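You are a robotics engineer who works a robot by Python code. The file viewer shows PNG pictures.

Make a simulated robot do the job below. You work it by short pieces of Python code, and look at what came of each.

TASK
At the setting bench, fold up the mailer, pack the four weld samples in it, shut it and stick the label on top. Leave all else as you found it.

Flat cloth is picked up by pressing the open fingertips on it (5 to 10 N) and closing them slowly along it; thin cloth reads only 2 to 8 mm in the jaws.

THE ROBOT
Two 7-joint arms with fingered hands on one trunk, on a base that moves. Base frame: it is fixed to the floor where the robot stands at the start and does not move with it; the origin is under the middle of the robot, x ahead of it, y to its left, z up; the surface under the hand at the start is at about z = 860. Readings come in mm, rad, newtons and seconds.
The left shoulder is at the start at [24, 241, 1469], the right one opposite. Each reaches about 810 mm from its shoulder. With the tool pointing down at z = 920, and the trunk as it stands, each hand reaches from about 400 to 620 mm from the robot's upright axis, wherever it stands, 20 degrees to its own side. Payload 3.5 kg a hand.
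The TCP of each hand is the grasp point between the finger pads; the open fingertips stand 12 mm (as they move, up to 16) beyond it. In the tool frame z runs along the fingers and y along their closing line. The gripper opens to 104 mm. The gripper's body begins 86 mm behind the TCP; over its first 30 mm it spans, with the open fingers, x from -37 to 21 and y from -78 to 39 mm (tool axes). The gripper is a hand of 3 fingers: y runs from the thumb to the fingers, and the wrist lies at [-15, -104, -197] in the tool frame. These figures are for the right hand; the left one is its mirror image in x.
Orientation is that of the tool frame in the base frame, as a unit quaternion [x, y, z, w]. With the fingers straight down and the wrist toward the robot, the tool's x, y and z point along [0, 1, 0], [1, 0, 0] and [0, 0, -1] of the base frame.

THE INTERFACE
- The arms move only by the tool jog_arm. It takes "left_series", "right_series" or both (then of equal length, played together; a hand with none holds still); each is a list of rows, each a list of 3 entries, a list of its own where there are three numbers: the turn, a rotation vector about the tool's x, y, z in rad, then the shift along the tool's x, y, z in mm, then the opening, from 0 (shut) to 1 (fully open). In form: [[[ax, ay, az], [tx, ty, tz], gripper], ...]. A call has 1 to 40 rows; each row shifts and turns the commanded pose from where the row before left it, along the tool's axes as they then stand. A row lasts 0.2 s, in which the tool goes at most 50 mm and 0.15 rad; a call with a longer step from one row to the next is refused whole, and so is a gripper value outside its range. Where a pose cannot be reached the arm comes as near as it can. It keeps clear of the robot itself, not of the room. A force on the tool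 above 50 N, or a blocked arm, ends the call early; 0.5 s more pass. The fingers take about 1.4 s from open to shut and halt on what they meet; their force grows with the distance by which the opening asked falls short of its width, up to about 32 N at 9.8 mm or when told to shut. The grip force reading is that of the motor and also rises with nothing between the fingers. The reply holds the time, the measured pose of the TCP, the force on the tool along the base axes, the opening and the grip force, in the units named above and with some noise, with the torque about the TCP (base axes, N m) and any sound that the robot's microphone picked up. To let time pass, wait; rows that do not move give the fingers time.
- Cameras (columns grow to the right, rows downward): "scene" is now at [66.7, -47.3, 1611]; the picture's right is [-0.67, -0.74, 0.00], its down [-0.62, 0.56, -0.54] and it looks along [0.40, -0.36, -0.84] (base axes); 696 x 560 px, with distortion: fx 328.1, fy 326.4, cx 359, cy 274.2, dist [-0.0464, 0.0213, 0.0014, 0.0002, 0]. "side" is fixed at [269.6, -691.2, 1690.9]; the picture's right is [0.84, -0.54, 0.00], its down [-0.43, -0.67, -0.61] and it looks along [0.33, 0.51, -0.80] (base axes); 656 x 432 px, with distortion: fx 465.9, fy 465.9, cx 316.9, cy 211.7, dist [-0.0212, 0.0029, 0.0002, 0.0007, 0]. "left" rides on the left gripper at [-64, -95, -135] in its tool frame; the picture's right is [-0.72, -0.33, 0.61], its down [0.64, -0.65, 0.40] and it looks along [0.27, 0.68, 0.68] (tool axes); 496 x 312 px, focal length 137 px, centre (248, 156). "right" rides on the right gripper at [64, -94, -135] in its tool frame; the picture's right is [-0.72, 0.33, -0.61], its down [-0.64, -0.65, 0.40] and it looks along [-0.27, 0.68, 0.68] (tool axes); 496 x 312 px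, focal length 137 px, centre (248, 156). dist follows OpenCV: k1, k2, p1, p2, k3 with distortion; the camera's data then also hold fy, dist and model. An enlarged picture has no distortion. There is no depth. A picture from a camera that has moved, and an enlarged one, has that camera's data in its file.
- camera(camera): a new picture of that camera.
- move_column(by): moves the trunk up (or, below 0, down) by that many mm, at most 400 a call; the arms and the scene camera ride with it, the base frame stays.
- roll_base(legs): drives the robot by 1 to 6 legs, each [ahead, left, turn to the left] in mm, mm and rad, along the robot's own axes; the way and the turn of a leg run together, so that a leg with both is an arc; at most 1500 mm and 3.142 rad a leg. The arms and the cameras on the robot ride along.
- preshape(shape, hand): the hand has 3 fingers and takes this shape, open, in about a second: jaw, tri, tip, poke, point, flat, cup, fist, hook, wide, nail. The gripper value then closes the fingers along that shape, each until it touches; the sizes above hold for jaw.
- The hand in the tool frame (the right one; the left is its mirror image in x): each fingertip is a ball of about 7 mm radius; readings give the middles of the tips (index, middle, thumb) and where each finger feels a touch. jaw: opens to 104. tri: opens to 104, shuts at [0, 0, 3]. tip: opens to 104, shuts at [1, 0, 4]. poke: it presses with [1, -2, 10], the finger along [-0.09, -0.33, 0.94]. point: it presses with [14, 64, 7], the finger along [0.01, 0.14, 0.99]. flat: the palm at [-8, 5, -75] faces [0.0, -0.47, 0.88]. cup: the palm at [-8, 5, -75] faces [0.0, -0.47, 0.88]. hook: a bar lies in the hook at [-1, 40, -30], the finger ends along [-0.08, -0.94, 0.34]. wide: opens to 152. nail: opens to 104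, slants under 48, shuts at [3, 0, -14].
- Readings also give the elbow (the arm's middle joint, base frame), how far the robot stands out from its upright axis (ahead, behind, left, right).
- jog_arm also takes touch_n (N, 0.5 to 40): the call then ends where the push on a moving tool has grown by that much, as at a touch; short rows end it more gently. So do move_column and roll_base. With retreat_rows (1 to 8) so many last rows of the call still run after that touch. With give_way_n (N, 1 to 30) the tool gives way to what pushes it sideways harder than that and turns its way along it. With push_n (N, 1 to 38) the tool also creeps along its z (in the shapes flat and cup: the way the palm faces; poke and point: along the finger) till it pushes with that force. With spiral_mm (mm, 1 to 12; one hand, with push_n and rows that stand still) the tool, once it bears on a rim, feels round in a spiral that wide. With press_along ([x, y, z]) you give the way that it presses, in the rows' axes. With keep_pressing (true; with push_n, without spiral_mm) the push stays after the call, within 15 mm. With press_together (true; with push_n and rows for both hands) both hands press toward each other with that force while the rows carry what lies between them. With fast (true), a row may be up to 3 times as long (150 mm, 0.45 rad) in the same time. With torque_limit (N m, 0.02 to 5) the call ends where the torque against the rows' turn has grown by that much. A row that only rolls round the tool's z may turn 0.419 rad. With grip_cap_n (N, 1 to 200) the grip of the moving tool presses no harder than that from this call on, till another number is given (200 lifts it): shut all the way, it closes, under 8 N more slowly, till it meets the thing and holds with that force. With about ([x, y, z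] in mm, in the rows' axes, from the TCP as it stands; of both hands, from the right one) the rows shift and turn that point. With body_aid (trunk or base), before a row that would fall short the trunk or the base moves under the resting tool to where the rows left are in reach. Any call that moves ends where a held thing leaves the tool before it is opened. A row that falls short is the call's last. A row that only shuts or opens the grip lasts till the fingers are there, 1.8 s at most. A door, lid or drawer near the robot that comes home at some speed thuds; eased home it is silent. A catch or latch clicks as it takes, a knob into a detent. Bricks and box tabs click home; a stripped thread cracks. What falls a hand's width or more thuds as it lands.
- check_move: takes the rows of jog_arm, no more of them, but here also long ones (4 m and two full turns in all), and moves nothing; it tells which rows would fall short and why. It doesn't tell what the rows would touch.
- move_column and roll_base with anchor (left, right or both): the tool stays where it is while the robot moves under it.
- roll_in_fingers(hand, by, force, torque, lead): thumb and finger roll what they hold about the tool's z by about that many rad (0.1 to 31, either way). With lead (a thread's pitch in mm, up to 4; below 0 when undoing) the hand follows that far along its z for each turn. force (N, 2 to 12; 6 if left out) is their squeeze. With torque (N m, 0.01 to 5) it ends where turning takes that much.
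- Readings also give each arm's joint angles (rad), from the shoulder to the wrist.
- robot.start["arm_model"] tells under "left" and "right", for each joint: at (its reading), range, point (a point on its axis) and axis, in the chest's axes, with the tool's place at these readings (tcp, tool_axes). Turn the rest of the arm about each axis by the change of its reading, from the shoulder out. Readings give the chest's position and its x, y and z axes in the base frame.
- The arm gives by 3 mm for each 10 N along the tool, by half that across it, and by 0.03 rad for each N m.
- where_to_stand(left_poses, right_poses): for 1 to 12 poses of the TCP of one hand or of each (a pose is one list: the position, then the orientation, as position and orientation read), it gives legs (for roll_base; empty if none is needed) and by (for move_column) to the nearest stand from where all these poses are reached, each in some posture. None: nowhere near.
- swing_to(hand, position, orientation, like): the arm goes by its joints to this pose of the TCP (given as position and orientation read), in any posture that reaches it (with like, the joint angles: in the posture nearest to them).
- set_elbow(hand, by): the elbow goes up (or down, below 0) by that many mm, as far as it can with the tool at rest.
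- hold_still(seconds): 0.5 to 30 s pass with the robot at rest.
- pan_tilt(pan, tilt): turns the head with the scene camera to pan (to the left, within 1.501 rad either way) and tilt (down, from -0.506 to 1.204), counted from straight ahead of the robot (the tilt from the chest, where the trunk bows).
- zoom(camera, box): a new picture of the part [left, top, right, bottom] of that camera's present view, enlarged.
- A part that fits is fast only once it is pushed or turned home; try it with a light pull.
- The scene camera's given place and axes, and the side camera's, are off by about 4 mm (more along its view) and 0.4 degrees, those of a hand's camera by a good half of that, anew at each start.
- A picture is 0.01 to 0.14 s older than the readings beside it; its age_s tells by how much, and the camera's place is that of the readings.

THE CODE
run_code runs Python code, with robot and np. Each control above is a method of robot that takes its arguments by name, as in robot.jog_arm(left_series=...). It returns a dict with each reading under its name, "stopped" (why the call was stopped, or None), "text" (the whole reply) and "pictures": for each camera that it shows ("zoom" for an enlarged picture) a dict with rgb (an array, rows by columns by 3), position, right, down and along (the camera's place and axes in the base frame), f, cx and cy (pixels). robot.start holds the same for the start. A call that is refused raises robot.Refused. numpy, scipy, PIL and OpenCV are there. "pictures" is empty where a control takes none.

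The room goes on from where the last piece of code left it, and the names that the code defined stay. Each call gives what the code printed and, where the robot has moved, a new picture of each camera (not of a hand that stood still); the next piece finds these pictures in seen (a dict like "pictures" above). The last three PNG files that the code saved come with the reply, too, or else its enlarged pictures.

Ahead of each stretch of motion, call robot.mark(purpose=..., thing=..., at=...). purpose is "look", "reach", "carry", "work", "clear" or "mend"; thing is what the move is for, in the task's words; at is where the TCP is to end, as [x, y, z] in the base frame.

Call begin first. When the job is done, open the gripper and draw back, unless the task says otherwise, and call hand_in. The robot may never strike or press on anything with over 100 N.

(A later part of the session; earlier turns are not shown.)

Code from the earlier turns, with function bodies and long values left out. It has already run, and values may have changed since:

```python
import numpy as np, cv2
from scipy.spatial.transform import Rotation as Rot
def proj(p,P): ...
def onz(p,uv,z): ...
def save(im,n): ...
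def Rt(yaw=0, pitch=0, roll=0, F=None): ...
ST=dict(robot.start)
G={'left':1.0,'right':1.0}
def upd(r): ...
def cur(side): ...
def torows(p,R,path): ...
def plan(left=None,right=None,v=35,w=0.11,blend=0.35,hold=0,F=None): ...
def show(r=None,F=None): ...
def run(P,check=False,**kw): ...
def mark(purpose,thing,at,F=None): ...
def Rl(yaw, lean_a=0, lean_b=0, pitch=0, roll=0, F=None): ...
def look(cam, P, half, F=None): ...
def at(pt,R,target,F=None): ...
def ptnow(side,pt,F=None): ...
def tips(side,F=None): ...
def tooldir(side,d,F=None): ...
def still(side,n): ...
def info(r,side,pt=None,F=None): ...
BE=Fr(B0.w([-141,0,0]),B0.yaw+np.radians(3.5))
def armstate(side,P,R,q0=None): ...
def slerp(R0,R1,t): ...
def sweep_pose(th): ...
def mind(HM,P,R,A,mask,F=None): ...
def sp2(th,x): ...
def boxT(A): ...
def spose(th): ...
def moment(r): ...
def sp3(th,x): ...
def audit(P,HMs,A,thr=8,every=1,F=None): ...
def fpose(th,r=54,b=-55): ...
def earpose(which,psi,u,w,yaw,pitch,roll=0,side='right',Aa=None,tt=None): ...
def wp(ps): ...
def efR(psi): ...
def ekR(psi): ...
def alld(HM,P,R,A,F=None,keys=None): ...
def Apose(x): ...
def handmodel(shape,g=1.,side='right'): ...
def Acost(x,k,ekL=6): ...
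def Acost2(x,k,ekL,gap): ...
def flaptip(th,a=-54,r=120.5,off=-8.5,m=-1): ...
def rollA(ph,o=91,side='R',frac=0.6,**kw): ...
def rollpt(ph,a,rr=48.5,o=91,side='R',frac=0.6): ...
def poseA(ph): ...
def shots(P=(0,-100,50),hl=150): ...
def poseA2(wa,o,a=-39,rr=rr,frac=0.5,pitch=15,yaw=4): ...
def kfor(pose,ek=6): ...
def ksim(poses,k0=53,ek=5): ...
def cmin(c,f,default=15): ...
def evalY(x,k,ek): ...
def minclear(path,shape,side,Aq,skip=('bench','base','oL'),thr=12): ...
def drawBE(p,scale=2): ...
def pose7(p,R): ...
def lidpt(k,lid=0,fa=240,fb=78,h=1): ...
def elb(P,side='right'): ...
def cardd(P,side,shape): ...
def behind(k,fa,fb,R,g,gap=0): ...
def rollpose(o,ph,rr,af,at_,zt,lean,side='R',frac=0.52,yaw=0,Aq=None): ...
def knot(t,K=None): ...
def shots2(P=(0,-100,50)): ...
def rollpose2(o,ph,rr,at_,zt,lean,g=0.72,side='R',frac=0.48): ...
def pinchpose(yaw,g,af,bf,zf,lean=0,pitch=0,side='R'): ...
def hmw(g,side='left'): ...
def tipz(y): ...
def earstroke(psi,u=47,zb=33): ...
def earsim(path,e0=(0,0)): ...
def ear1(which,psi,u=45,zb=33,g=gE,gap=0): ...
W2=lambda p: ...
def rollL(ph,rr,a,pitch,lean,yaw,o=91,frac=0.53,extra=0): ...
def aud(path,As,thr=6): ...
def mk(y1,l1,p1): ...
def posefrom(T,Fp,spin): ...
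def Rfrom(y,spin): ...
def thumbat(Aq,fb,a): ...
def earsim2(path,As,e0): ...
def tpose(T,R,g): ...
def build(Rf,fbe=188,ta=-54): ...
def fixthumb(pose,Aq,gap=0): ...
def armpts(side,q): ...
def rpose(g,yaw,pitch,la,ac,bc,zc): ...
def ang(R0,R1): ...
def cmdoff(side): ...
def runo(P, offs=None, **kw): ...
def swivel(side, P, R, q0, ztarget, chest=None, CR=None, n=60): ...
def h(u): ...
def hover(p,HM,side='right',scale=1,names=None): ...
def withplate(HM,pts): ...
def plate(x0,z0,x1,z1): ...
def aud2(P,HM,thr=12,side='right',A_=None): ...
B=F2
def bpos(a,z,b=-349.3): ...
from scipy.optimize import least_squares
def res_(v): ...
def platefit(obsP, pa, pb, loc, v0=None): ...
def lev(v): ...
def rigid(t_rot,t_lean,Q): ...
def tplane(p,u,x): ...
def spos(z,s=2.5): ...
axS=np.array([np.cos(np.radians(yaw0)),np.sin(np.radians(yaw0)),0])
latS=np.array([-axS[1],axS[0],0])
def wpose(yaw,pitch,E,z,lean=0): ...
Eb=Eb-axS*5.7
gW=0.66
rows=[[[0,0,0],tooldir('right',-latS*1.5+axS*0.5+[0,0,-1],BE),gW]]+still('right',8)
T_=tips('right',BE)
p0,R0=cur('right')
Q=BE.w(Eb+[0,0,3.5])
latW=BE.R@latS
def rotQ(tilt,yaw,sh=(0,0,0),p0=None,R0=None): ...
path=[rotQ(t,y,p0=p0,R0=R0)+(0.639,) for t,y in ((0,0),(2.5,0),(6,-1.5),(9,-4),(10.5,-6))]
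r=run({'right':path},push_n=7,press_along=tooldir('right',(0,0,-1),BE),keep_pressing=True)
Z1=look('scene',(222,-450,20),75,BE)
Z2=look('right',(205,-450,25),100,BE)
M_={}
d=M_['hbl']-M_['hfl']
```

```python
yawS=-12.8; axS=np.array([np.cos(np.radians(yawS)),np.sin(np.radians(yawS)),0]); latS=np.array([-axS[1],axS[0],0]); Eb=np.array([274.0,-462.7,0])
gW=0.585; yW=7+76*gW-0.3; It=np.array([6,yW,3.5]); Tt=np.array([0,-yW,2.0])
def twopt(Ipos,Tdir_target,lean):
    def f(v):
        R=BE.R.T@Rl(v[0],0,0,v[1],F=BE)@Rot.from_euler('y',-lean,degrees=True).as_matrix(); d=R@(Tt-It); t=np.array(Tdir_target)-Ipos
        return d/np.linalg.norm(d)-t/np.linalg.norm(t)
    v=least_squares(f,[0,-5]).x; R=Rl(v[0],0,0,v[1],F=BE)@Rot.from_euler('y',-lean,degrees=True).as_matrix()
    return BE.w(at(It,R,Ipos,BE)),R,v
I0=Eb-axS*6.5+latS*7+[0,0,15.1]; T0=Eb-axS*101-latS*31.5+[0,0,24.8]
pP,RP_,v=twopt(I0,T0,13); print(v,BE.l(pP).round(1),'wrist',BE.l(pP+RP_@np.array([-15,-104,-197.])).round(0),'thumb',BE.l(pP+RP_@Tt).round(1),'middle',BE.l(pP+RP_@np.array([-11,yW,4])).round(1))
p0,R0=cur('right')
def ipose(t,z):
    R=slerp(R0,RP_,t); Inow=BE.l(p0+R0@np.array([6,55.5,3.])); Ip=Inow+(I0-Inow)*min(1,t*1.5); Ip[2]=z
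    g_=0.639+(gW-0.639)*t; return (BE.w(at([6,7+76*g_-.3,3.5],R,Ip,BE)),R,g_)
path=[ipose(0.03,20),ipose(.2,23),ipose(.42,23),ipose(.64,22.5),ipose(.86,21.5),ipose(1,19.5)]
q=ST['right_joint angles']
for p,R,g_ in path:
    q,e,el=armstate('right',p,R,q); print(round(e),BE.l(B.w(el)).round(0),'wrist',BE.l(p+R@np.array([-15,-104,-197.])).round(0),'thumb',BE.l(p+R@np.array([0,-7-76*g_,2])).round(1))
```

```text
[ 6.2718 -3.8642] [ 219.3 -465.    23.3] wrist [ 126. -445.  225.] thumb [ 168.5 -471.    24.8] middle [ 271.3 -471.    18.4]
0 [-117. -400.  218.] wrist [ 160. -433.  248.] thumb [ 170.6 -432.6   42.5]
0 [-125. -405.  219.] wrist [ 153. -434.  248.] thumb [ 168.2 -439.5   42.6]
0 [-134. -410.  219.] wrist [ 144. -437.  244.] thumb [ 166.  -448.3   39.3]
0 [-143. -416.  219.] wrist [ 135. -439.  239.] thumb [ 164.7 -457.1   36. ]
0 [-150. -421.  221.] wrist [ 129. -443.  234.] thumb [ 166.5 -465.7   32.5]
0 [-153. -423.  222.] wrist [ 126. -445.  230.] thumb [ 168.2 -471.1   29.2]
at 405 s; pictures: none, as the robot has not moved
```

```python
mark('mend','SPOT weld sample',BE.l(pP),BE)
r=runo({'right':path},{'right':np.array([0,0,-1.5])}); T_=tips('right',BE); print(T_,'s',((T_-Eb)@axS).round(1),'lat',((T_-Eb)@latS).round(1))
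d=-axS*(((T_[0]-Eb)@axS)+6.5)
rows=[[[0,0,0],tooldir('right',d+[0,0,-1],BE),gW]]+still('right',8)
r=upd(robot.jog_arm(right_series=rows,push_n=9,press_along=tooldir('right',(0,0,-1),BE),keep_pressing=True)); show(r,BE); info(r,'right',F=BE)
T_=tips('right',BE); print('s',((T_-Eb)@axS).round(1),'lat',((T_-Eb)@latS).round(1))
for t in r.get('right_touch') or []:
    if t is not None: print(ptnow('right',t,BE).round(1),((ptnow('right',t,BE)-Eb)@axS).round(1))
Z1=look('scene',(222,-450,20),75,BE); save(Z1['rgb'],'a.png')
Z2=look('right',(205,-450,20),100,BE); save(cv2.resize(Z2['rgb'],None,fx=2,fy=2,interpolation=cv2.INTER_CUBIC),'b.png')
```

```text
[[ 269.1 -454.3   18.4]
 [ 271.5 -471.3   21.2]
 [ 167.9 -471.5   29.2]] s [  -6.6   -0.5 -101.5] lat [  7.1  -8.9 -32.1]
   left_mean force: [-0.13, -0.1, -0.07]
   right_mean force: [-0.04, -0.13, 6.3]
   right_touch: [[7.7, 53.1, 7.4], -, -]
left [ 63.4 291.7 135.3] F [-0.8 -0.8 -0.9] w 31.5 gf 0.1 elb [-235.  447.  190.] q [ 0.05  0.66 -0.09  2.48  0.49 -1.63  0.47]
right [ 221.6 -466.4   20.3] F [ 1.8 -1.2  7.1] w 90.1 gf 0.1 elb [-152. -418.  221.] q [ 0.31  0.75 -0.06  1.4   0.63 -1.04 -0.2 ]
right tips [[273.4, -455.2, 13.0], [274.4, -472.3, 15.1], [170.7, -472.5, 21.3]] touch [[7.7, 53.1, 7.4], None, None] meanF [-0.01 -0.14  6.3 ] 
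s [ -2.2   2.5 -98.6] lat [  7.2  -9.3 -32.4]
[ 273.  -454.8    8.1] -2.7
at 409 s; pictures: scene, right, side, a.png, b.png
```

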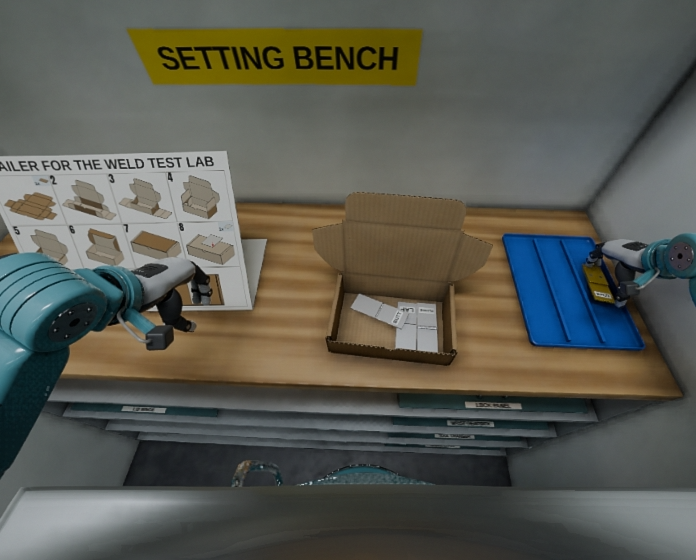

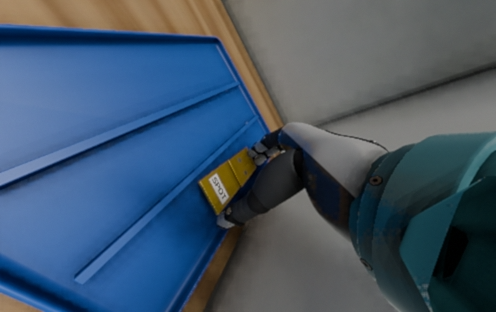

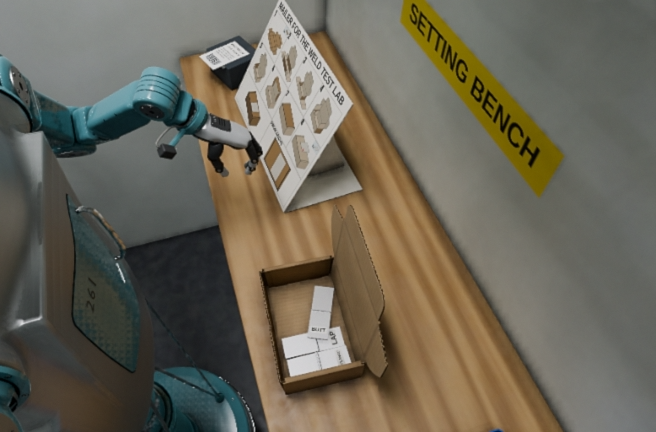

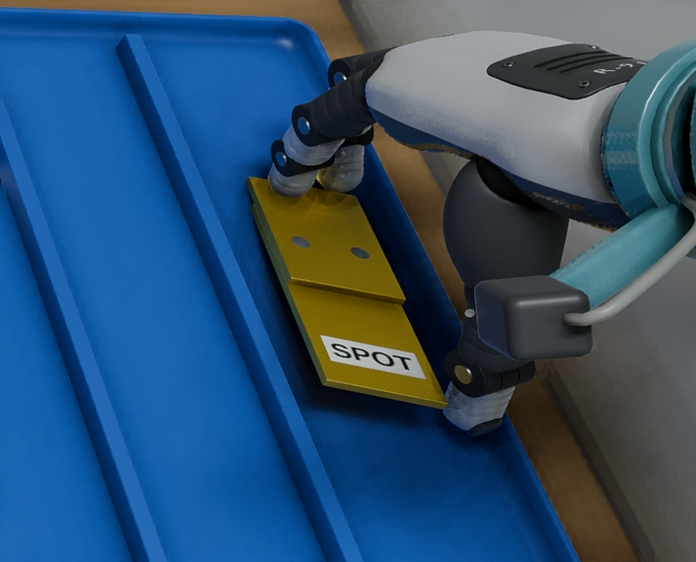

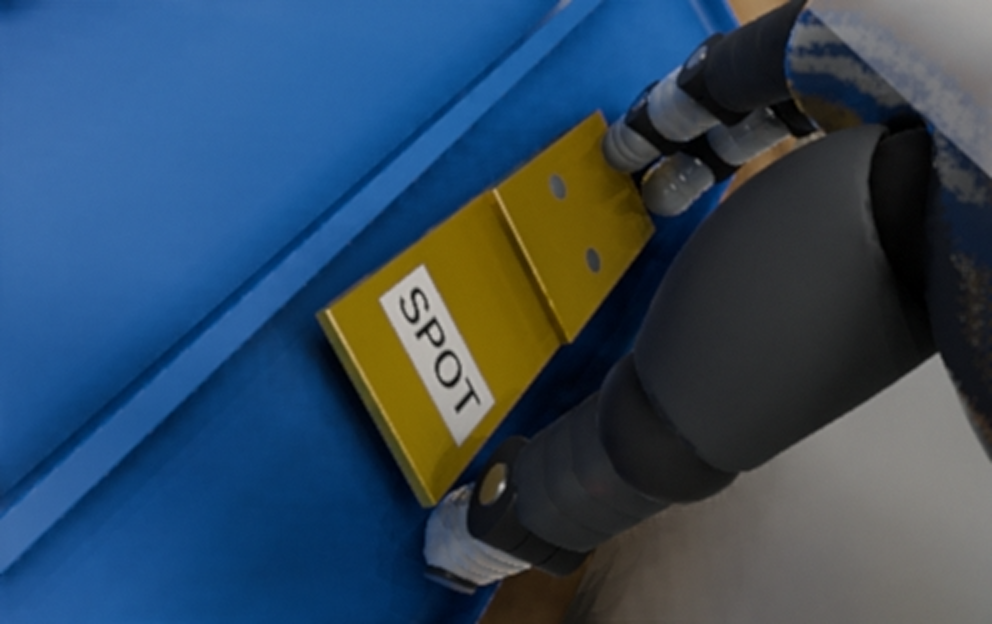

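```python
p0,R0=cur('right'); Iw=p0+R0@np.array(ST['right_fingertips'][0]); Itool=np.array(ST['right_fingertips'][0]); axW=BE.R@axS
def sweep(dy,dp,dl,inw):
    Rz=Rot.from_euler('z',dy,degrees=True).as_matrix()
    R=Rz@Rot.from_rotvec(BE.R@np.array([-np.sin(np.radians(6)),np.cos(np.radians(6)),0])*np.radians(dp)).as_matrix()@R0@Rot.from_euler('y',dl,degrees=True).as_matrix()
    return (Iw-Rz@axW*inw+[0,0,inw*0.22]-R@Itool,R,gW)
K=[(-1.5,.5,0,1.5),(-6,1.5,0,2.5),(-13,2.5,0,3),(-21,3,1,3),(-29,3.5,2,3),(-37,4,3.5,3),(-45,4.7,5,3),(-53,5.4,6.5,3),(-61,6,8,3),(-69,6.3,9,3),(-75.5,6.3,10,3),(-79,6.3,10,3)]
path=[sweep(*k) for k in K]; q=ST['right_joint angles']; ok=True
for p,R,g_ in path:
    q,e,el=armstate('right',p,R,q); ok&=e<2
    print(round(e),q.round(2),BE.l(B.w(el)).round(0),'wrist',BE.l(p+R@np.array([-15,-104,-197.])).round(0),'thumb',BE.l(p+R@np.array(ST['right_fingertips'][2])).round(0),'middle',BE.l(p+R@np.array(ST['right_fingertips'][1])).round(0))
print(robot.check_move(right_series=torows(p0,R0,path))['text'])
```

```text
0 [ 0.32  0.74 -0.07  1.41  0.6  -1.07 -0.16] [-151. -418.  219.] wrist [ 128. -444.  223.] thumb [ 169. -469.   23.] middle [ 273. -472.   15.]
0 [ 0.33  0.72 -0.07  1.44  0.53 -1.12 -0.06] [-147. -412.  216.] wrist [ 132. -432.  226.] thumb [ 167. -461.   25.] middle [ 270. -472.   16.]
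0 [ 0.36  0.68 -0.08  1.45  0.42 -1.2   0.08] [-140. -403.  210.] wrist [ 139. -415.  229.] thumb [ 167. -448.   26.] middle [ 268. -471.   16.]
0 [ 0.39  0.63 -0.08  1.45  0.32 -1.28  0.22] [-132. -391.  205.] wrist [ 147. -401.  230.] thumb [ 169. -433.   27.] middle [ 266. -470.   16.]
0 [ 0.42  0.58 -0.08  1.44  0.23 -1.35  0.35] [-122. -379.  201.] wrist [ 156. -388.  232.] thumb [ 174. -419.   28.] middle [ 264. -469.   15.]
0 [ 0.45  0.54 -0.07  1.42  0.16 -1.41  0.48] [-112. -367.  198.] wrist [ 166. -377.  233.] thumb [ 180. -405.   29.] middle [ 262. -467.   15.]
0 [ 0.49  0.49 -0.07  1.38  0.09 -1.46  0.6 ] [-101. -355.  198.] wrist [ 176. -369.  235.] thumb [ 188. -393.   30.] middle [ 260. -466.   14.]
0 [ 0.53  0.45 -0.05  1.34  0.03 -1.51  0.71] [ -90. -344.  198.] wrist [ 187. -362.  236.] thumb [ 197. -382.   31.] middle [ 259. -464.   14.]
0 [ 0.57  0.41 -0.04  1.29 -0.03 -1.55  0.83] [ -78. -333.  200.] wrist [ 198. -356.  238.] thumb [ 208. -372.   32.] middle [ 258. -461.   13.]
0 [ 0.62  0.37 -0.03  1.23 -0.09 -1.58  0.95] [ -66. -322.  204.] wrist [ 210. -349.  238.] thumb [ 220. -364.   32.] middle [ 257. -459.   13.]
0 [ 0.65  0.34 -0.02  1.18 -0.14 -1.6   1.06] [ -57. -313.  207.] wrist [ 219. -344.  238.] thumb [ 231. -358.   32.] middle [ 257. -457.   13.]
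0 [ 0.68  0.33 -0.02  1.14 -0.17 -1.61  1.11] [ -51. -309.  211.] wrist [ 226. -341.  238.] thumb [ 237. -356.   32.] middle [ 257. -456.   13.]
every row is in reach
right fingertips at the last pose, as now bent (base frame): [[489.0, -848.0, 867.0], [471.0, -848.0, 868.0], [478.0, -745.0, 886.0]]
at 409 s; pictures: scene, side
```

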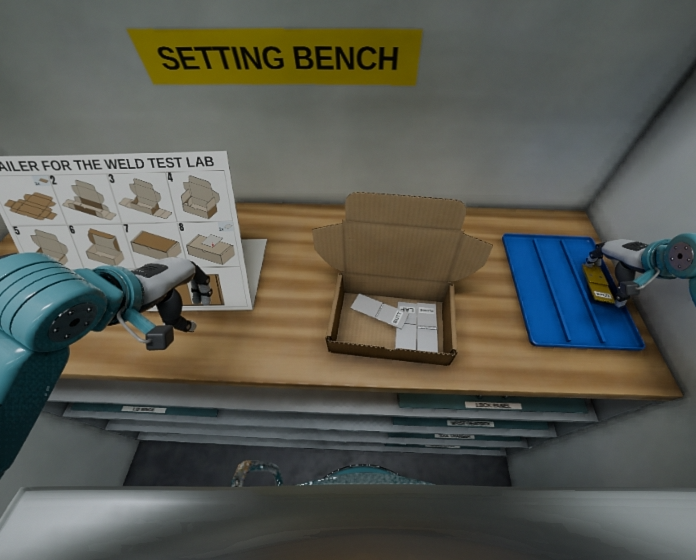

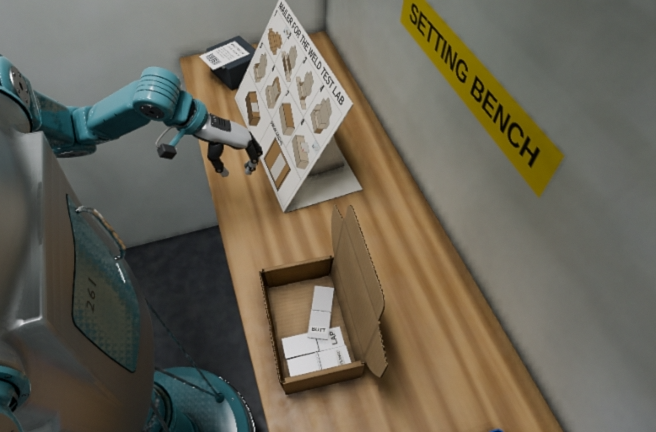

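```python
mark('mend','SPOT weld sample',BE.l(path[-1][0]),BE)
rowsS=torows(p0,R0,path)
r=upd(robot.jog_arm(right_series=rowsS[:6],push_n=8,press_along=tooldir('right',(0,0,-1),BE),keep_pressing=True)); show(r,BE); info(r,'right',F=BE)
for t in r.get('right_touch') or []:
    if t is not None: print(ptnow('right',t,BE).round(1))
Z1=look('scene',(232,-430,20),80,BE); save(Z1['rgb'],'a.png')
Z2=look('right',(225,-425,20),100,BE); save(cv2.resize(Z2['rgb'],None,fx=2,fy=2,interpolation=cv2.INTER_CUBIC),'b.png')
```

```text
right_touch: [[6.9, 48.9, 8.2], -, [6.1, -52.1, -4.1]]
left [ 61.6 291.1 135.5] F [-0.6  0.5 -0.1] w 31.5 gf 0.1 elb [-235.  447.  190.] q [ 0.05  0.66 -0.1   2.48  0.49 -1.63  0.47]
right [ 223.5 -433.6   24.1] F [-0.9 -1.6  9.1] w 84.9 gf 0.1 elb [-111. -366.  198.] q [ 0.45  0.54 -0.08  1.41  0.15 -1.41  0.48]
right tips [[267.7, -454.6, 13.4], [261.6, -469.9, 14.8], [177.7, -406.9, 28.4]] touch [[6.9, 48.9, 8.2], None, [6.1, -52.1, -4.1]] meanF None 
[ 266.9 -453.3    8.6]
[ 182.9 -401.5   33.8]
at 411 s; pictures: scene, right, side, a.png, b.png
```

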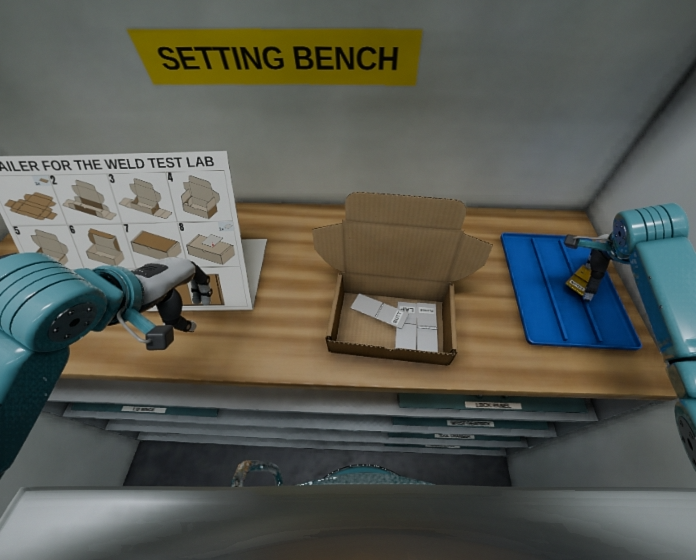

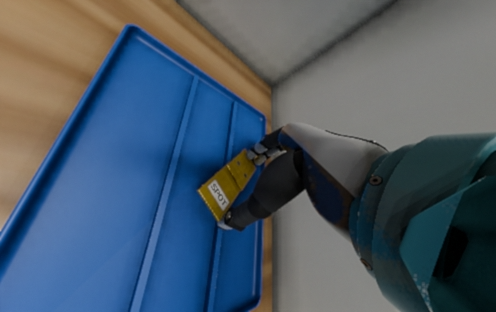

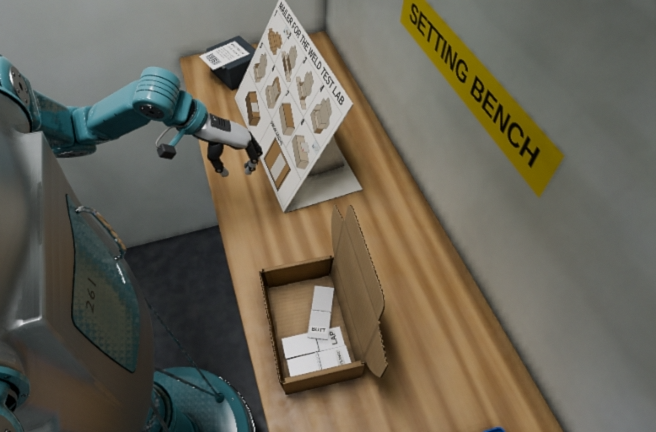

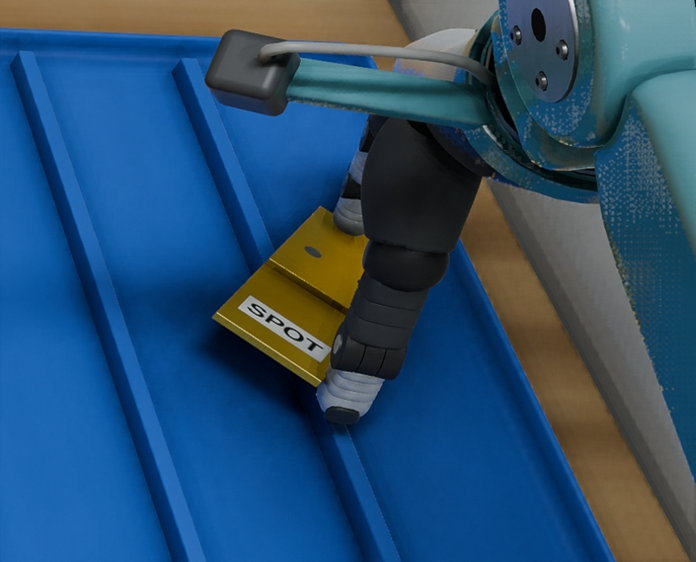

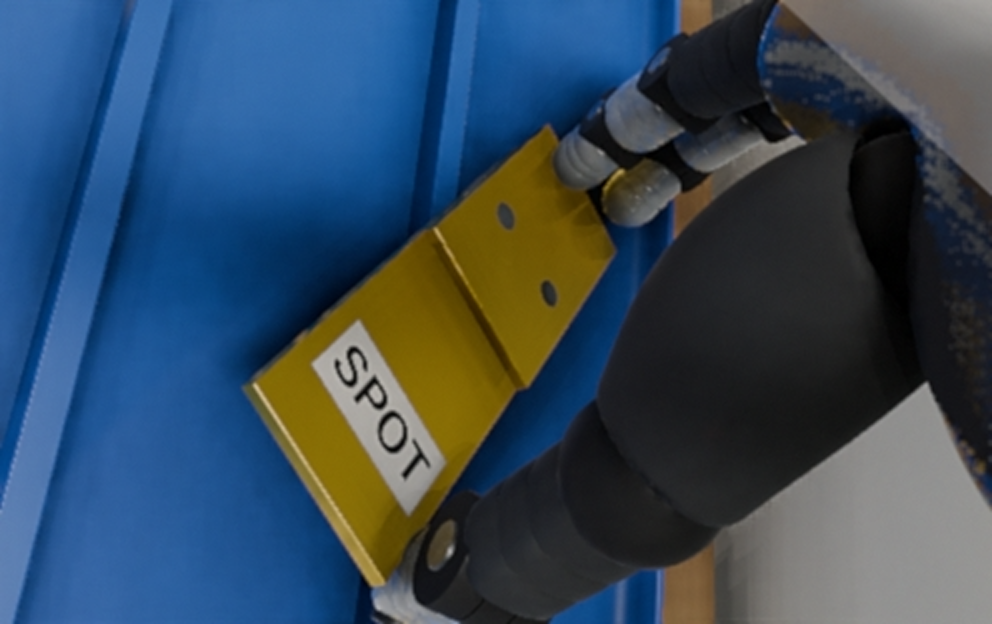

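```python
print(np.round(np.array([r[0]+r[1]+[r[2]] for r in rowsS]),3))
```

```text
[[ 0.014  0.002  0.024  1.709 -1.509 -1.101  0.585]
 [ 0.034  0.006  0.073  4.301 -1.074 -2.062  0.585]
 [ 0.044  0.012  0.115  6.54  -0.535 -2.482  0.585]
 [ 0.038  0.033  0.134  7.383 -0.059 -2.031  0.585]
 [ 0.035  0.034  0.134  7.41  -0.069 -1.896  0.585]
 [ 0.033  0.044  0.135  7.413 -0.085 -1.707  0.585]
 [ 0.032  0.045  0.135  7.416 -0.086 -1.687  0.585]
 [ 0.029  0.047  0.136  7.447 -0.101 -1.485  0.585]
 [ 0.023  0.049  0.136  7.486 -0.122 -1.19   0.585]
 [ 0.015  0.041  0.137  7.559 -0.149 -0.765  0.585]
 [ 0.006  0.037  0.112  6.162 -0.221 -0.253  0.585]
 [ 0.003  0.01   0.06   3.343 -0.205 -0.121  0.585]]
at 411 s; pictures: none, as the robot has not moved
```

```python
mark('work','weld sample SPOT',BE.l(cur('right')[0])+np.array([0,0,0]),BE)
r=upd(robot.jog_arm(right_series=rowsS[6:],push_n=8,press_along=tooldir('right',(0,0,-1),BE),keep_pressing=True)); show(r,BE); info(r,'right',F=BE)
pa=look('scene',(270,-410,15),110,BE); save(pa['rgb'],'a.png')
pb=look('side',(270,-410,15),110,BE); save(pb['rgb'],'b.png')
pc=robot.zoom(camera='right',box=[0,0,496,312])['pictures']['zoom']; save(pc['rgb'],'c.png')
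```

```text
right_touch: [[7.3, 49.9, 9.1], -, [7.4, -42.5, -4.0]]
left [ 61.9 291.  135.5] F [-0.1  0.3  0.8] w 31.5 gf 0.1 elb [-235.  447.  190.] q [ 0.05  0.66 -0.09  2.48  0.49 -1.63  0.47]
right [ 250.5 -405.5   25.6] F [ 1.2 -1.9  5.8] w 87.1 gf 3.1 elb [ -49. -309.  212.] q [ 0.68  0.33 -0.03  1.14 -0.18 -1.61  1.11]
right tips [[270.8, -450.2, 12.0], [253.4, -454.4, 14.8], [236.4, -362.3, 28.2]] touch [[7.3, 49.9, 9.1], None, [7.4, -42.5, -4.0]] meanF None
at 412 s; pictures: scene, right, side, a.png, b.png, c.png
```

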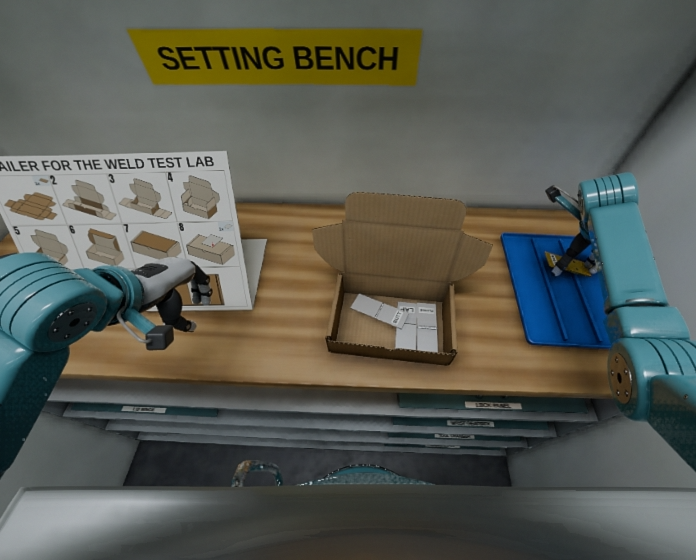

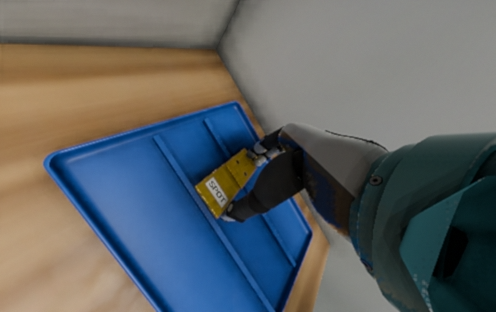

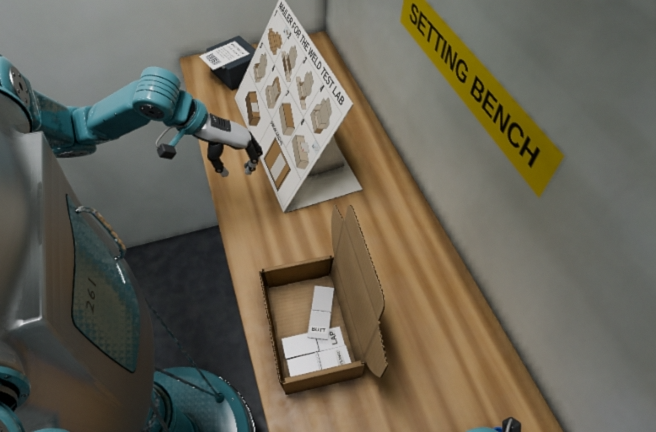

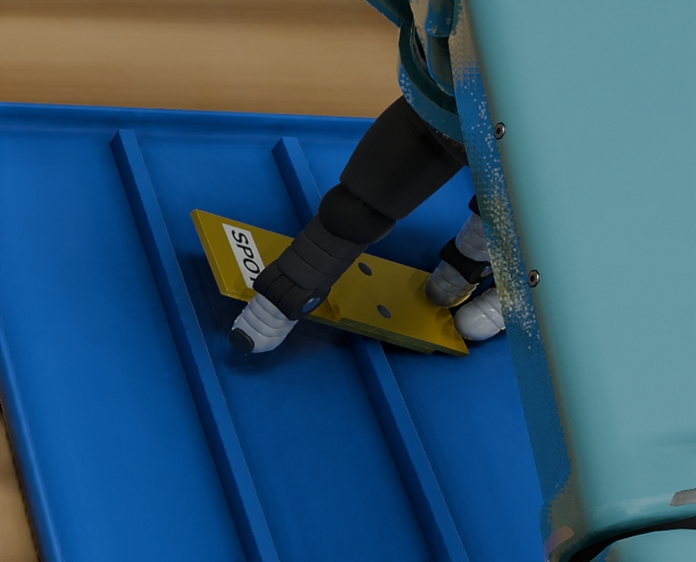

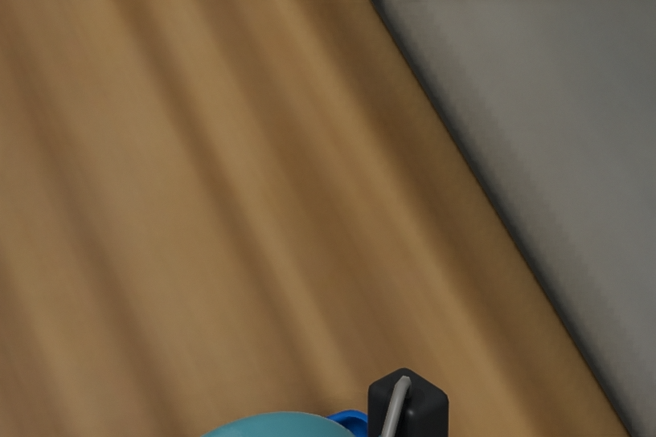

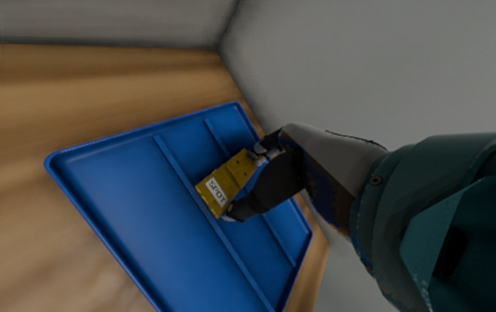

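```python
pc=look('right',(268,-405,18),75,BE); save(pc['rgb'],'c.png')
pa=look('scene',(268,-405,18),75,BE); save(pa['rgb'],'a.png')
print(pa['rgb'].shape,pc['rgb'].shape)
```

```text
(562, 696, 3) (312, 496, 3)
at 412 s; pictures: c.png, a.png
```

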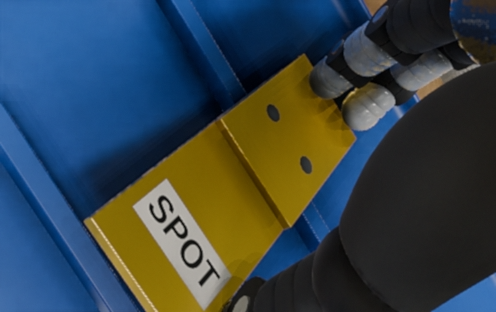

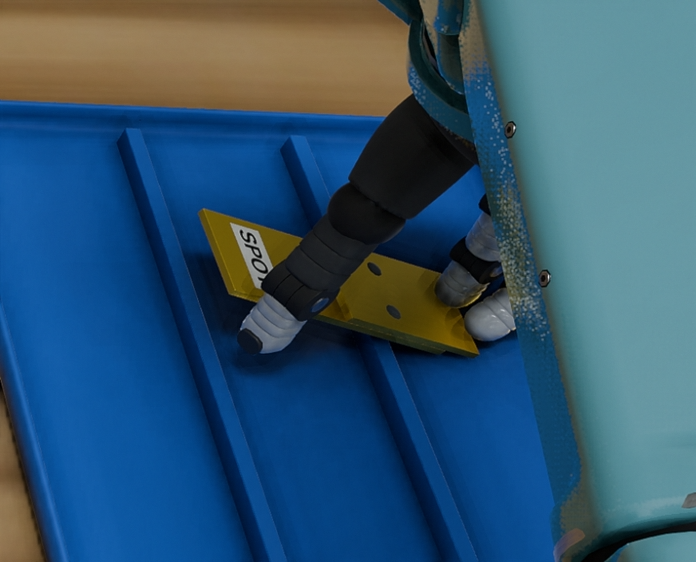

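```python
def spotfit(obs,v0):
    # obs: list of (picture,name,uv); pose in BE: origin (right end, underside), rotvec
    loc={'fl':(110,-19,3),'nl':(110,19,3),'fr':(0,-19,6),'nr':(0,19,6),'fs':(60,-19,6),'ns':(60,19,6)}
    def res_(v):
        Rm=Rot.from_rotvec(v[3:6]).as_matrix(); o=[]
        for p,n,uv in obs:
            X=BE.w(v[:3]+Rm@np.array(loc[n],float)); d=(X-p['position'])@p['along']
            o+=list((proj(p,X)-uv)*d/p['f'])
        return np.array(o)
    s=least_squares(res_,v0); Rm=Rot.from_rotvec(s.x[3:6]).as_matrix(); print('res mm',s.fun.round(1))
    for n in loc: print(n,(s.x[:3]+Rm@np.array(loc[n],float)).round(1))
    print('axis',Rm[:,0].round(3),'yaw',np.degrees(np.arctan2(Rm[1,0],Rm[0,0])).round(1),'COM',(s.x[:3]+Rm@[49.5,0,3]).round(1))
    return s.x
x=spotfit([(pa,'fl',(204,208)),(pa,'nl',(230,292)),(pa,'nr',(479,352)),(pc,'fl',(90,216)),(pc,'fr',(303,54)),(pc,'nr',(357,139)),(pc,'fs',(220,118)),(pc,'ns',(290,227))],[270,-455,3,0,0,1.57])
for uv in[(122,135),(140,129),(285,143),(303,136),(230,420),(400,400)]: print(uv,BE.l(onz(pa,uv,873.5)).round(1))
for uv in[(5,130),(60,215),(170,5),(235,100)]: print(uv,BE.l(onz(pc,uv,873.5)).round(1))
```

```text
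res mm [ 1.1 -0.7  1.6 -0.1  2.4  0.5 -1.7  0.8  0.5 -0.7 -1.5  0.4 -0.8  0.3 -2.1  1.1]
fl [ 284.2 -349.3   40.8]
nl [ 246.2 -348.5   39. ]
fr [ 283.5 -454.4    8.5]
nr [ 245.6 -453.6    6.6]
fs [ 283.8 -397.6   27.7]
ns [ 245.8 -396.8   25.8]
axis [0.005 0.947 0.32 ] yaw 89.7 COM [ 264.9 -406.2   20.6]
(122, 135) [ 343.8 -346.4   13.5]
(140, 129) [ 347.2 -354.3   13.5]
(285, 143) [ 341.2 -408.9   13.5]
(303, 136) [ 345.2 -417.1   13.5]
(230, 420) [ 208.6 -347.2   13.5]
(400, 400) [ 219.  -409.8   13.5]
(5, 130) [ 310.6 -354.    13.5]
(60, 215) [ 285.6 -353.1   13.5]
(170, 5) [ 319.7 -413.8   13.5]
(235, 100) [ 284.1 -415.    13.5]
at 412 s; pictures: none, as the robot has not moved
```

```python
off=cmdoff('right'); print('off',(off@BE.R).round(1))
p,R=cur('right'); print('axes',(BE.R.T@R).T.round(2), ST['right_fingertips'])
ti=np.array([6,7+76*G['right'],3.])
print('free index',ptnow('right',ti,BE).round(1))
R1=BE.R@Rot.from_euler('z',5,degrees=True).as_matrix()@BE.R.T@R
R2=BE.R@Rot.from_euler('z',10,degrees=True).as_matrix()@BE.R.T@R
P=plan(right=[(at(ti,R1,(270,-449.5,20),BE),R1),(at(ti,R2,(268,-451,30),BE),R2)],v=4,w=0.05,F=BE)
print(len(P['right']))
for p_,R_,g_ in P['right']: print(BE.l(p_+R_@ti).round(1),BE.l(p_+R_@np.array([0,-ti[1]-1,2])).round(1),BE.l(p_+R_@np.array([-11,ti[1],4])).round(1))
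```

```text
off [-0.9  1.  -4. ]
axes [[ 0.95  0.3  -0.06]
 [ 0.29 -0.94 -0.16]
 [-0.11  0.13 -0.99]] [[6.6, 50.2, 5.3], [-11.4, 48.7, 3.8], [-0.4, -45.3, 4.7]]
free index [ 270.9 -451.9   14.1]
7
[ 270.7 -451.4   15.3] [ 233.1 -356.    33.2] [ 254.5 -456.7   15.4]
[ 270.4 -450.5   17.6] [ 229.5 -356.4   35.5] [ 254.4 -456.4   17.7]
[ 269.9 -449.8   20.4] [ 225.6 -357.3   38.3] [ 254.1 -456.2   20.5]
[ 269.4 -450.    23.3] [ 222.6 -358.8   41.2] [ 253.8 -456.9   23.4]
[ 268.8 -450.5   26.2] [ 219.7 -360.4   44.1] [ 253.4 -457.7   26.3]
[ 268.3 -450.8   28.7] [ 217.3 -361.8   46.5] [ 253.  -458.4   28.7]
[ 268. -451.   30.] [ 216.  -362.6   47.9] [ 252.9 -458.8   30. ]
at 412 s; pictures: scene, side
```

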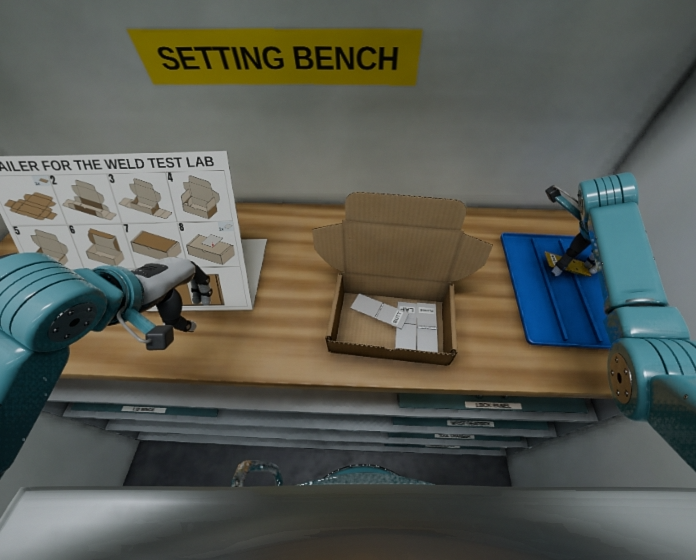

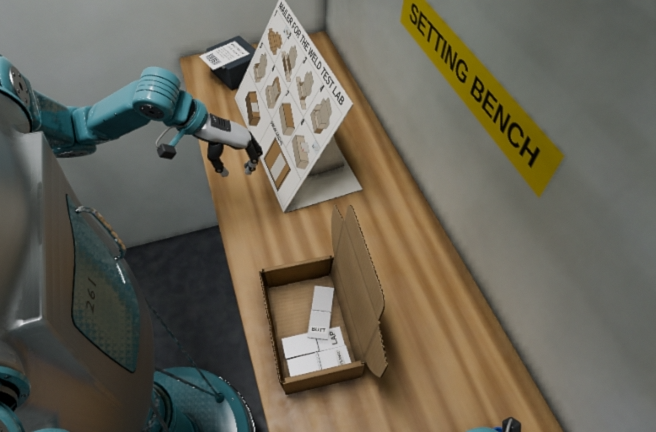

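```python
mark('work','weld sample SPOT',at(ti,R2,(268,-451,30),BE),BE)
r=runo(P,{'right':off}); show(r,BE); info(r,'right',F=BE)
pc=look('right',(265,-400,18),80,BE); save(pc['rgb'],'c.png')
pa=look('scene',(265,-400,18),75,BE); save(pa['rgb'],'a.png')
```

```text
left [ 61.1 290.9 136.3] F [-0.   0.9 -1. ] w 31.5 gf 0.0 elb [-235.  447.  190.] q [ 0.05  0.66 -0.09  2.48  0.49 -1.63  0.47]
right [ 239.9 -410.2   41.3] F [ 0.6 -0.8  0.7] w 87.1 gf 0.0 elb [ -65. -324.  203.] q [ 0.61  0.38 -0.01  1.3  -0.09 -1.64  0.94]
right tips [[267.7, -451.6, 28.4], [253.0, -459.7, 29.5], [215.4, -364.8, 47.8]] touch None meanF None
at 414 s; pictures: scene, right, side, c.png, a.png
```

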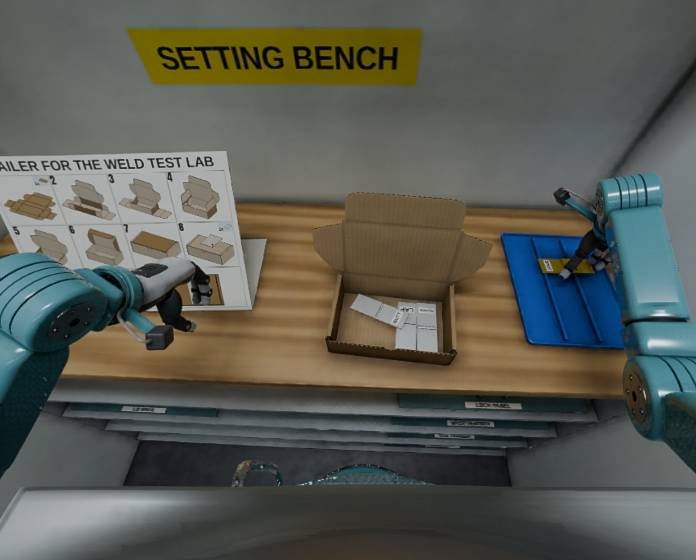

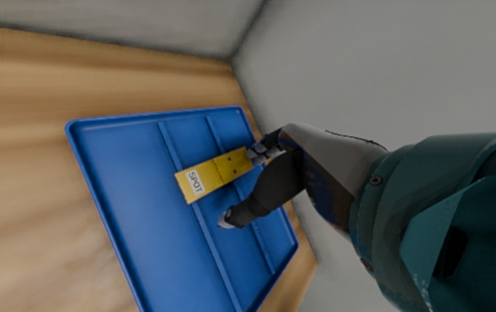

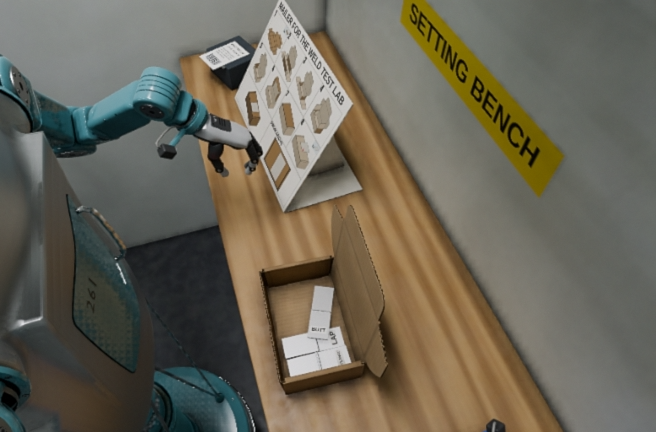

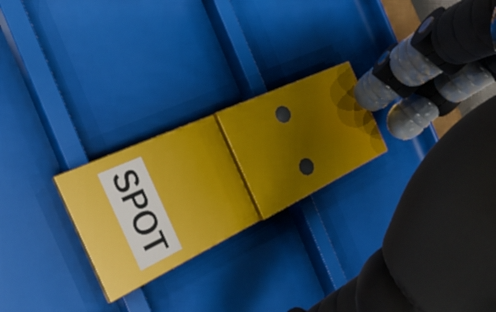

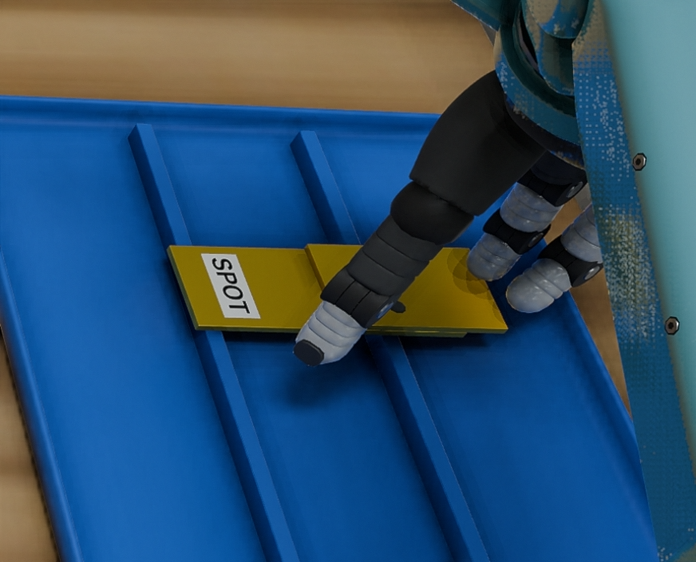

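```python
x=spotfit([(pa,'fl',(171,246)),(pa,'nl',(198,325)),(pa,'nr',(507,328)),(pa,'fs',(307,244)),(pc,'fl',(54,176)),(pc,'nl',(110,301)),(pc,'fr',(349,61)),(pc,'nr',(387,150)),(pc,'fs',(217,112)),(pc,'ns',(264,217))],[270,-455,13,0,0,1.57])
for n,uv,z in[('fl',(171,246),16.5),('nl',(198,325),16.5),('nr',(507,328),19.5),('fs',(307,244),19.5)]: print(n,BE.l(onz(pa,uv,860+z)).round(1))
for n,uv,z in[('fl',(54,176),16.5),('nl',(110,301),16.5),('fr',(349,61),19.5),('nr',(387,150),19.5),('fs',(217,112),19.5),('ns',(264,217),19.5)]: print(n,BE.l(onz(pc,uv,860+z)).round(1))
for uv in[(135,124),(153,124),(299,131),(316,131),(380,337),(400,337)]: print(uv,BE.l(onz(pa,uv,873.5)).round(1))
```

```text
res mm [ 1.  -0.1  1.7  0.7  3.   0.7  2.1 -0.  -1.8 -0.3 -1.6  0.3 -1.3 -0.3 -0.8 -0.1 -1.8 -0.2 -1.7  0.6]
fl [ 283.7 -344.5   15. ]
nl [ 245.7 -344.3   14.8]
fr [ 282.8 -454.5   18.6]
nr [ 244.8 -454.2   18.5]
fs [ 283.3 -394.5   18.3]
ns [ 245.3 -394.2   18.1]
axis [ 0.007  1.    -0.006] yaw 89.6 COM [ 264.2 -404.9   15.3]
fl [ 282.3 -342.5   16.5]
nl [ 245.2 -341.7   16.5]
nr [ 244.8 -450.6   19.5]
fs [ 282.2 -391.4   19.5]
fl [ 282.6 -345.6   16.5]
nl [ 245.4 -345.3   16.5]
fr [ 282.  -455.1   19.5]
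nr [ 244.5 -454.3   19.5]
fs [ 282.4 -395.6   19.5]
ns [ 245.2 -395.5   19.5]
(135, 124) [ 347.1 -348.    13.5]
(153, 124) [ 347.3 -355.1   13.5]
(299, 131) [ 345.1 -411.7   13.5]
(316, 131) [ 345.3 -418.4   13.5]
(380, 337) [ 243.9 -408.2   13.5]
(400, 337) [ 244.1 -415.4   13.5]
at 414 s; pictures: none, as the robot has not moved
```

```python
p,R=cur('right')
Rp=Rt(-60,0,0,BE); Rm_=slerp(R,Rp,0.35)
W=[(at(ti,Rm_,(265.5,-463.5,28),BE),Rm_),(at(ti,Rm_,(264,-464.5,18.7),BE),Rm_),(at(ti,Rm_,(264,-446,18.5),BE),Rm_)]
P1=plan(right=W,v=6,w=0.08,F=BE,blend=0.25)
for p_,R_,g_ in P1['right']: print(BE.l(p_+R_@ti).round(1),BE.l(p_+R_@np.array([0,-ti[1]-1,2])).round(1),BE.l(p_+R_@np.array([-11,ti[1],4])).round(1))
print(elb(P1).round(0)[-1]); run(P1,check=True)
```

```text
[ 267.5 -454.5   28.8] [ 215.1 -366.4   46.9] [ 252.3 -462.3   28.7]
[ 266.5 -459.1   28.4] [ 213.3 -371.    44. ] [ 251.4 -467.    28.2]
[ 265.3 -463.6   26.5] [ 211.3 -375.6   39.7] [ 250.3 -471.6   26.2]
[ 264.3 -464.3   20.8] [ 210.3 -376.3   33.8] [ 249.3 -472.3   20.4]
[ 264.  -459.7   18.6] [ 210.  -371.6   31.7] [ 249.  -467.7   18.3]
[ 264.  -453.7   18.6] [ 210.  -365.7   31.7] [ 249.  -461.7   18.2]
[ 264.  -448.7   18.5] [ 210.  -360.7   31.6] [ 249.  -456.7   18.2]
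[ 264.  -446.    18.5] [ 210.  -358.    31.6] [ 249.  -454.    18.1]
[ -86. -321.  189.]
8 rows; every row is in reach
right fingertips at the last pose, as now bent (base frame): [[484.0, -839.0, 877.0], [468.0, -843.0, 878.0], [454.0, -741.0, 891.0]]
at 414 s; pictures: scene, side
```

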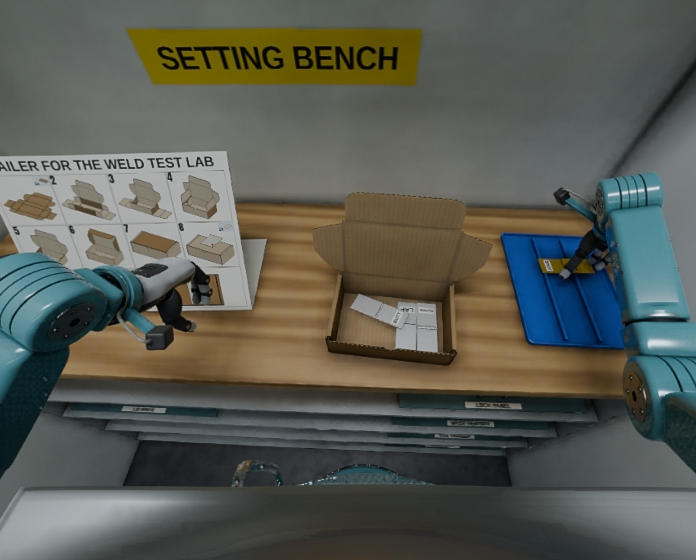

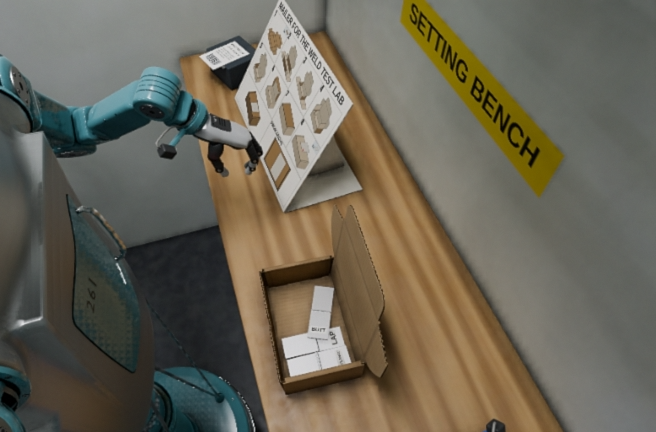

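```python
mark('work','weld sample SPOT',W[-1][0],BE)
r=run(P1); show(r,BE); info(r,'right',F=BE)
R0_=Rt(0,0,0,BE); Ra=slerp(Rm_,R0_,0.08)
gO=(58/2+7-7)/76
P2=plan(right=[(at(ti,Ra,(265,-449,33),BE),Ra),((263.8,-390.5,43),R0_,gO)],v=20,w=0.12,F=BE)
for p_,R_,g_ in P2['right']:
    y=7+76*g_; print(BE.l(p_+R_@np.array([6,y,3])).round(1),BE.l(p_+R_@np.array([0,-y-1,2])).round(1),BE.l(p_+R_@np.array([-11,y,4])).round(1))
print(elb(P2).round(0)); run(P2,check=True)
```

```text
right_touch: [[9.1, 46.0, 3.3], -, -]
left [ 61.1 290.9 136.2] F [ 0.1 -0.7 -0.2] w 31.5 gf 0.0 elb [-235.  447.  190.] q [ 0.05  0.66 -0.09  2.48  0.49 -1.63  0.47]
right [ 235.2 -402.7   27.9] F [ 0.1 -0.2 -0.5] w 87.1 gf 0.0 elb [ -84. -320.  190.] q [ 0.53  0.36 -0.02  1.37 -0.13 -1.58  0.98]
right tips [[264.1, -444.1, 17.8], [249.5, -452.4, 18.6], [209.8, -357.5, 31.5]] touch [[9.1, 46.0, 3.3], None, None] meanF None 
[ 264.8 -447.    26.3] [ 206.7 -361.6   39.3] [ 250.1 -455.7   25.9]
[ 268.6 -444.9   32.8] [ 203.7 -366.8   44.4] [ 254.9 -455.    32.2]
[ 274.8 -437.9   34.3] [ 203.7 -370.    44.5] [ 262.3 -449.4   33.6]
[ 280.5 -430.2   35.2] [ 204.7 -373.    43.9] [ 269.3 -443.    34.4]
[ 285.4 -422.4   36.1] [ 206.4 -376.1   43.4] [ 275.7 -436.5   35.1]
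[ 289.5 -414.7   36.9] [ 208.9 -379.2   42.9] [ 281.5 -429.8   35.9]
[ 292.9 -407.2   37.7] [ 212.  -382.2   42.4] [ 286.7 -423.    36.7]
[ 295.7 -399.9   38.5] [ 215.8 -385.    41.9] [ 291.3 -416.4   37.4]
[ 297.8 -393.    39.2] [ 220.2 -387.6   41.5] [ 295.3 -409.8   38.1]
[ 299.2 -387.3   39.7] [ 224.4 -389.6   41.2] [ 298.3 -404.3   38.7]
[ 299.8 -384.5   40. ] [ 226.8 -390.5   41. ] [ 299.8 -401.5   39. ]
[[ -90. -326.  189.]
 [ -97. -334.  188.]
 [-103. -341.  188.]
 [-108. -347.  188.]
 [-112. -354.  189.]
 [-116. -361.  192.]
 [-118. -367.  194.]
 [-120. -374.  198.]
 [-120. -380.  202.]
 [-119. -385.  206.]
 [-118. -387.  208.]]
11 rows; every row is in reach
right fingertips at the last pose, as now bent (base frame): [[548.0, -794.0, 899.0], [544.0, -811.0, 899.0], [447.0, -775.0, 900.0]]
at 416 s; pictures: scene, right, side
```

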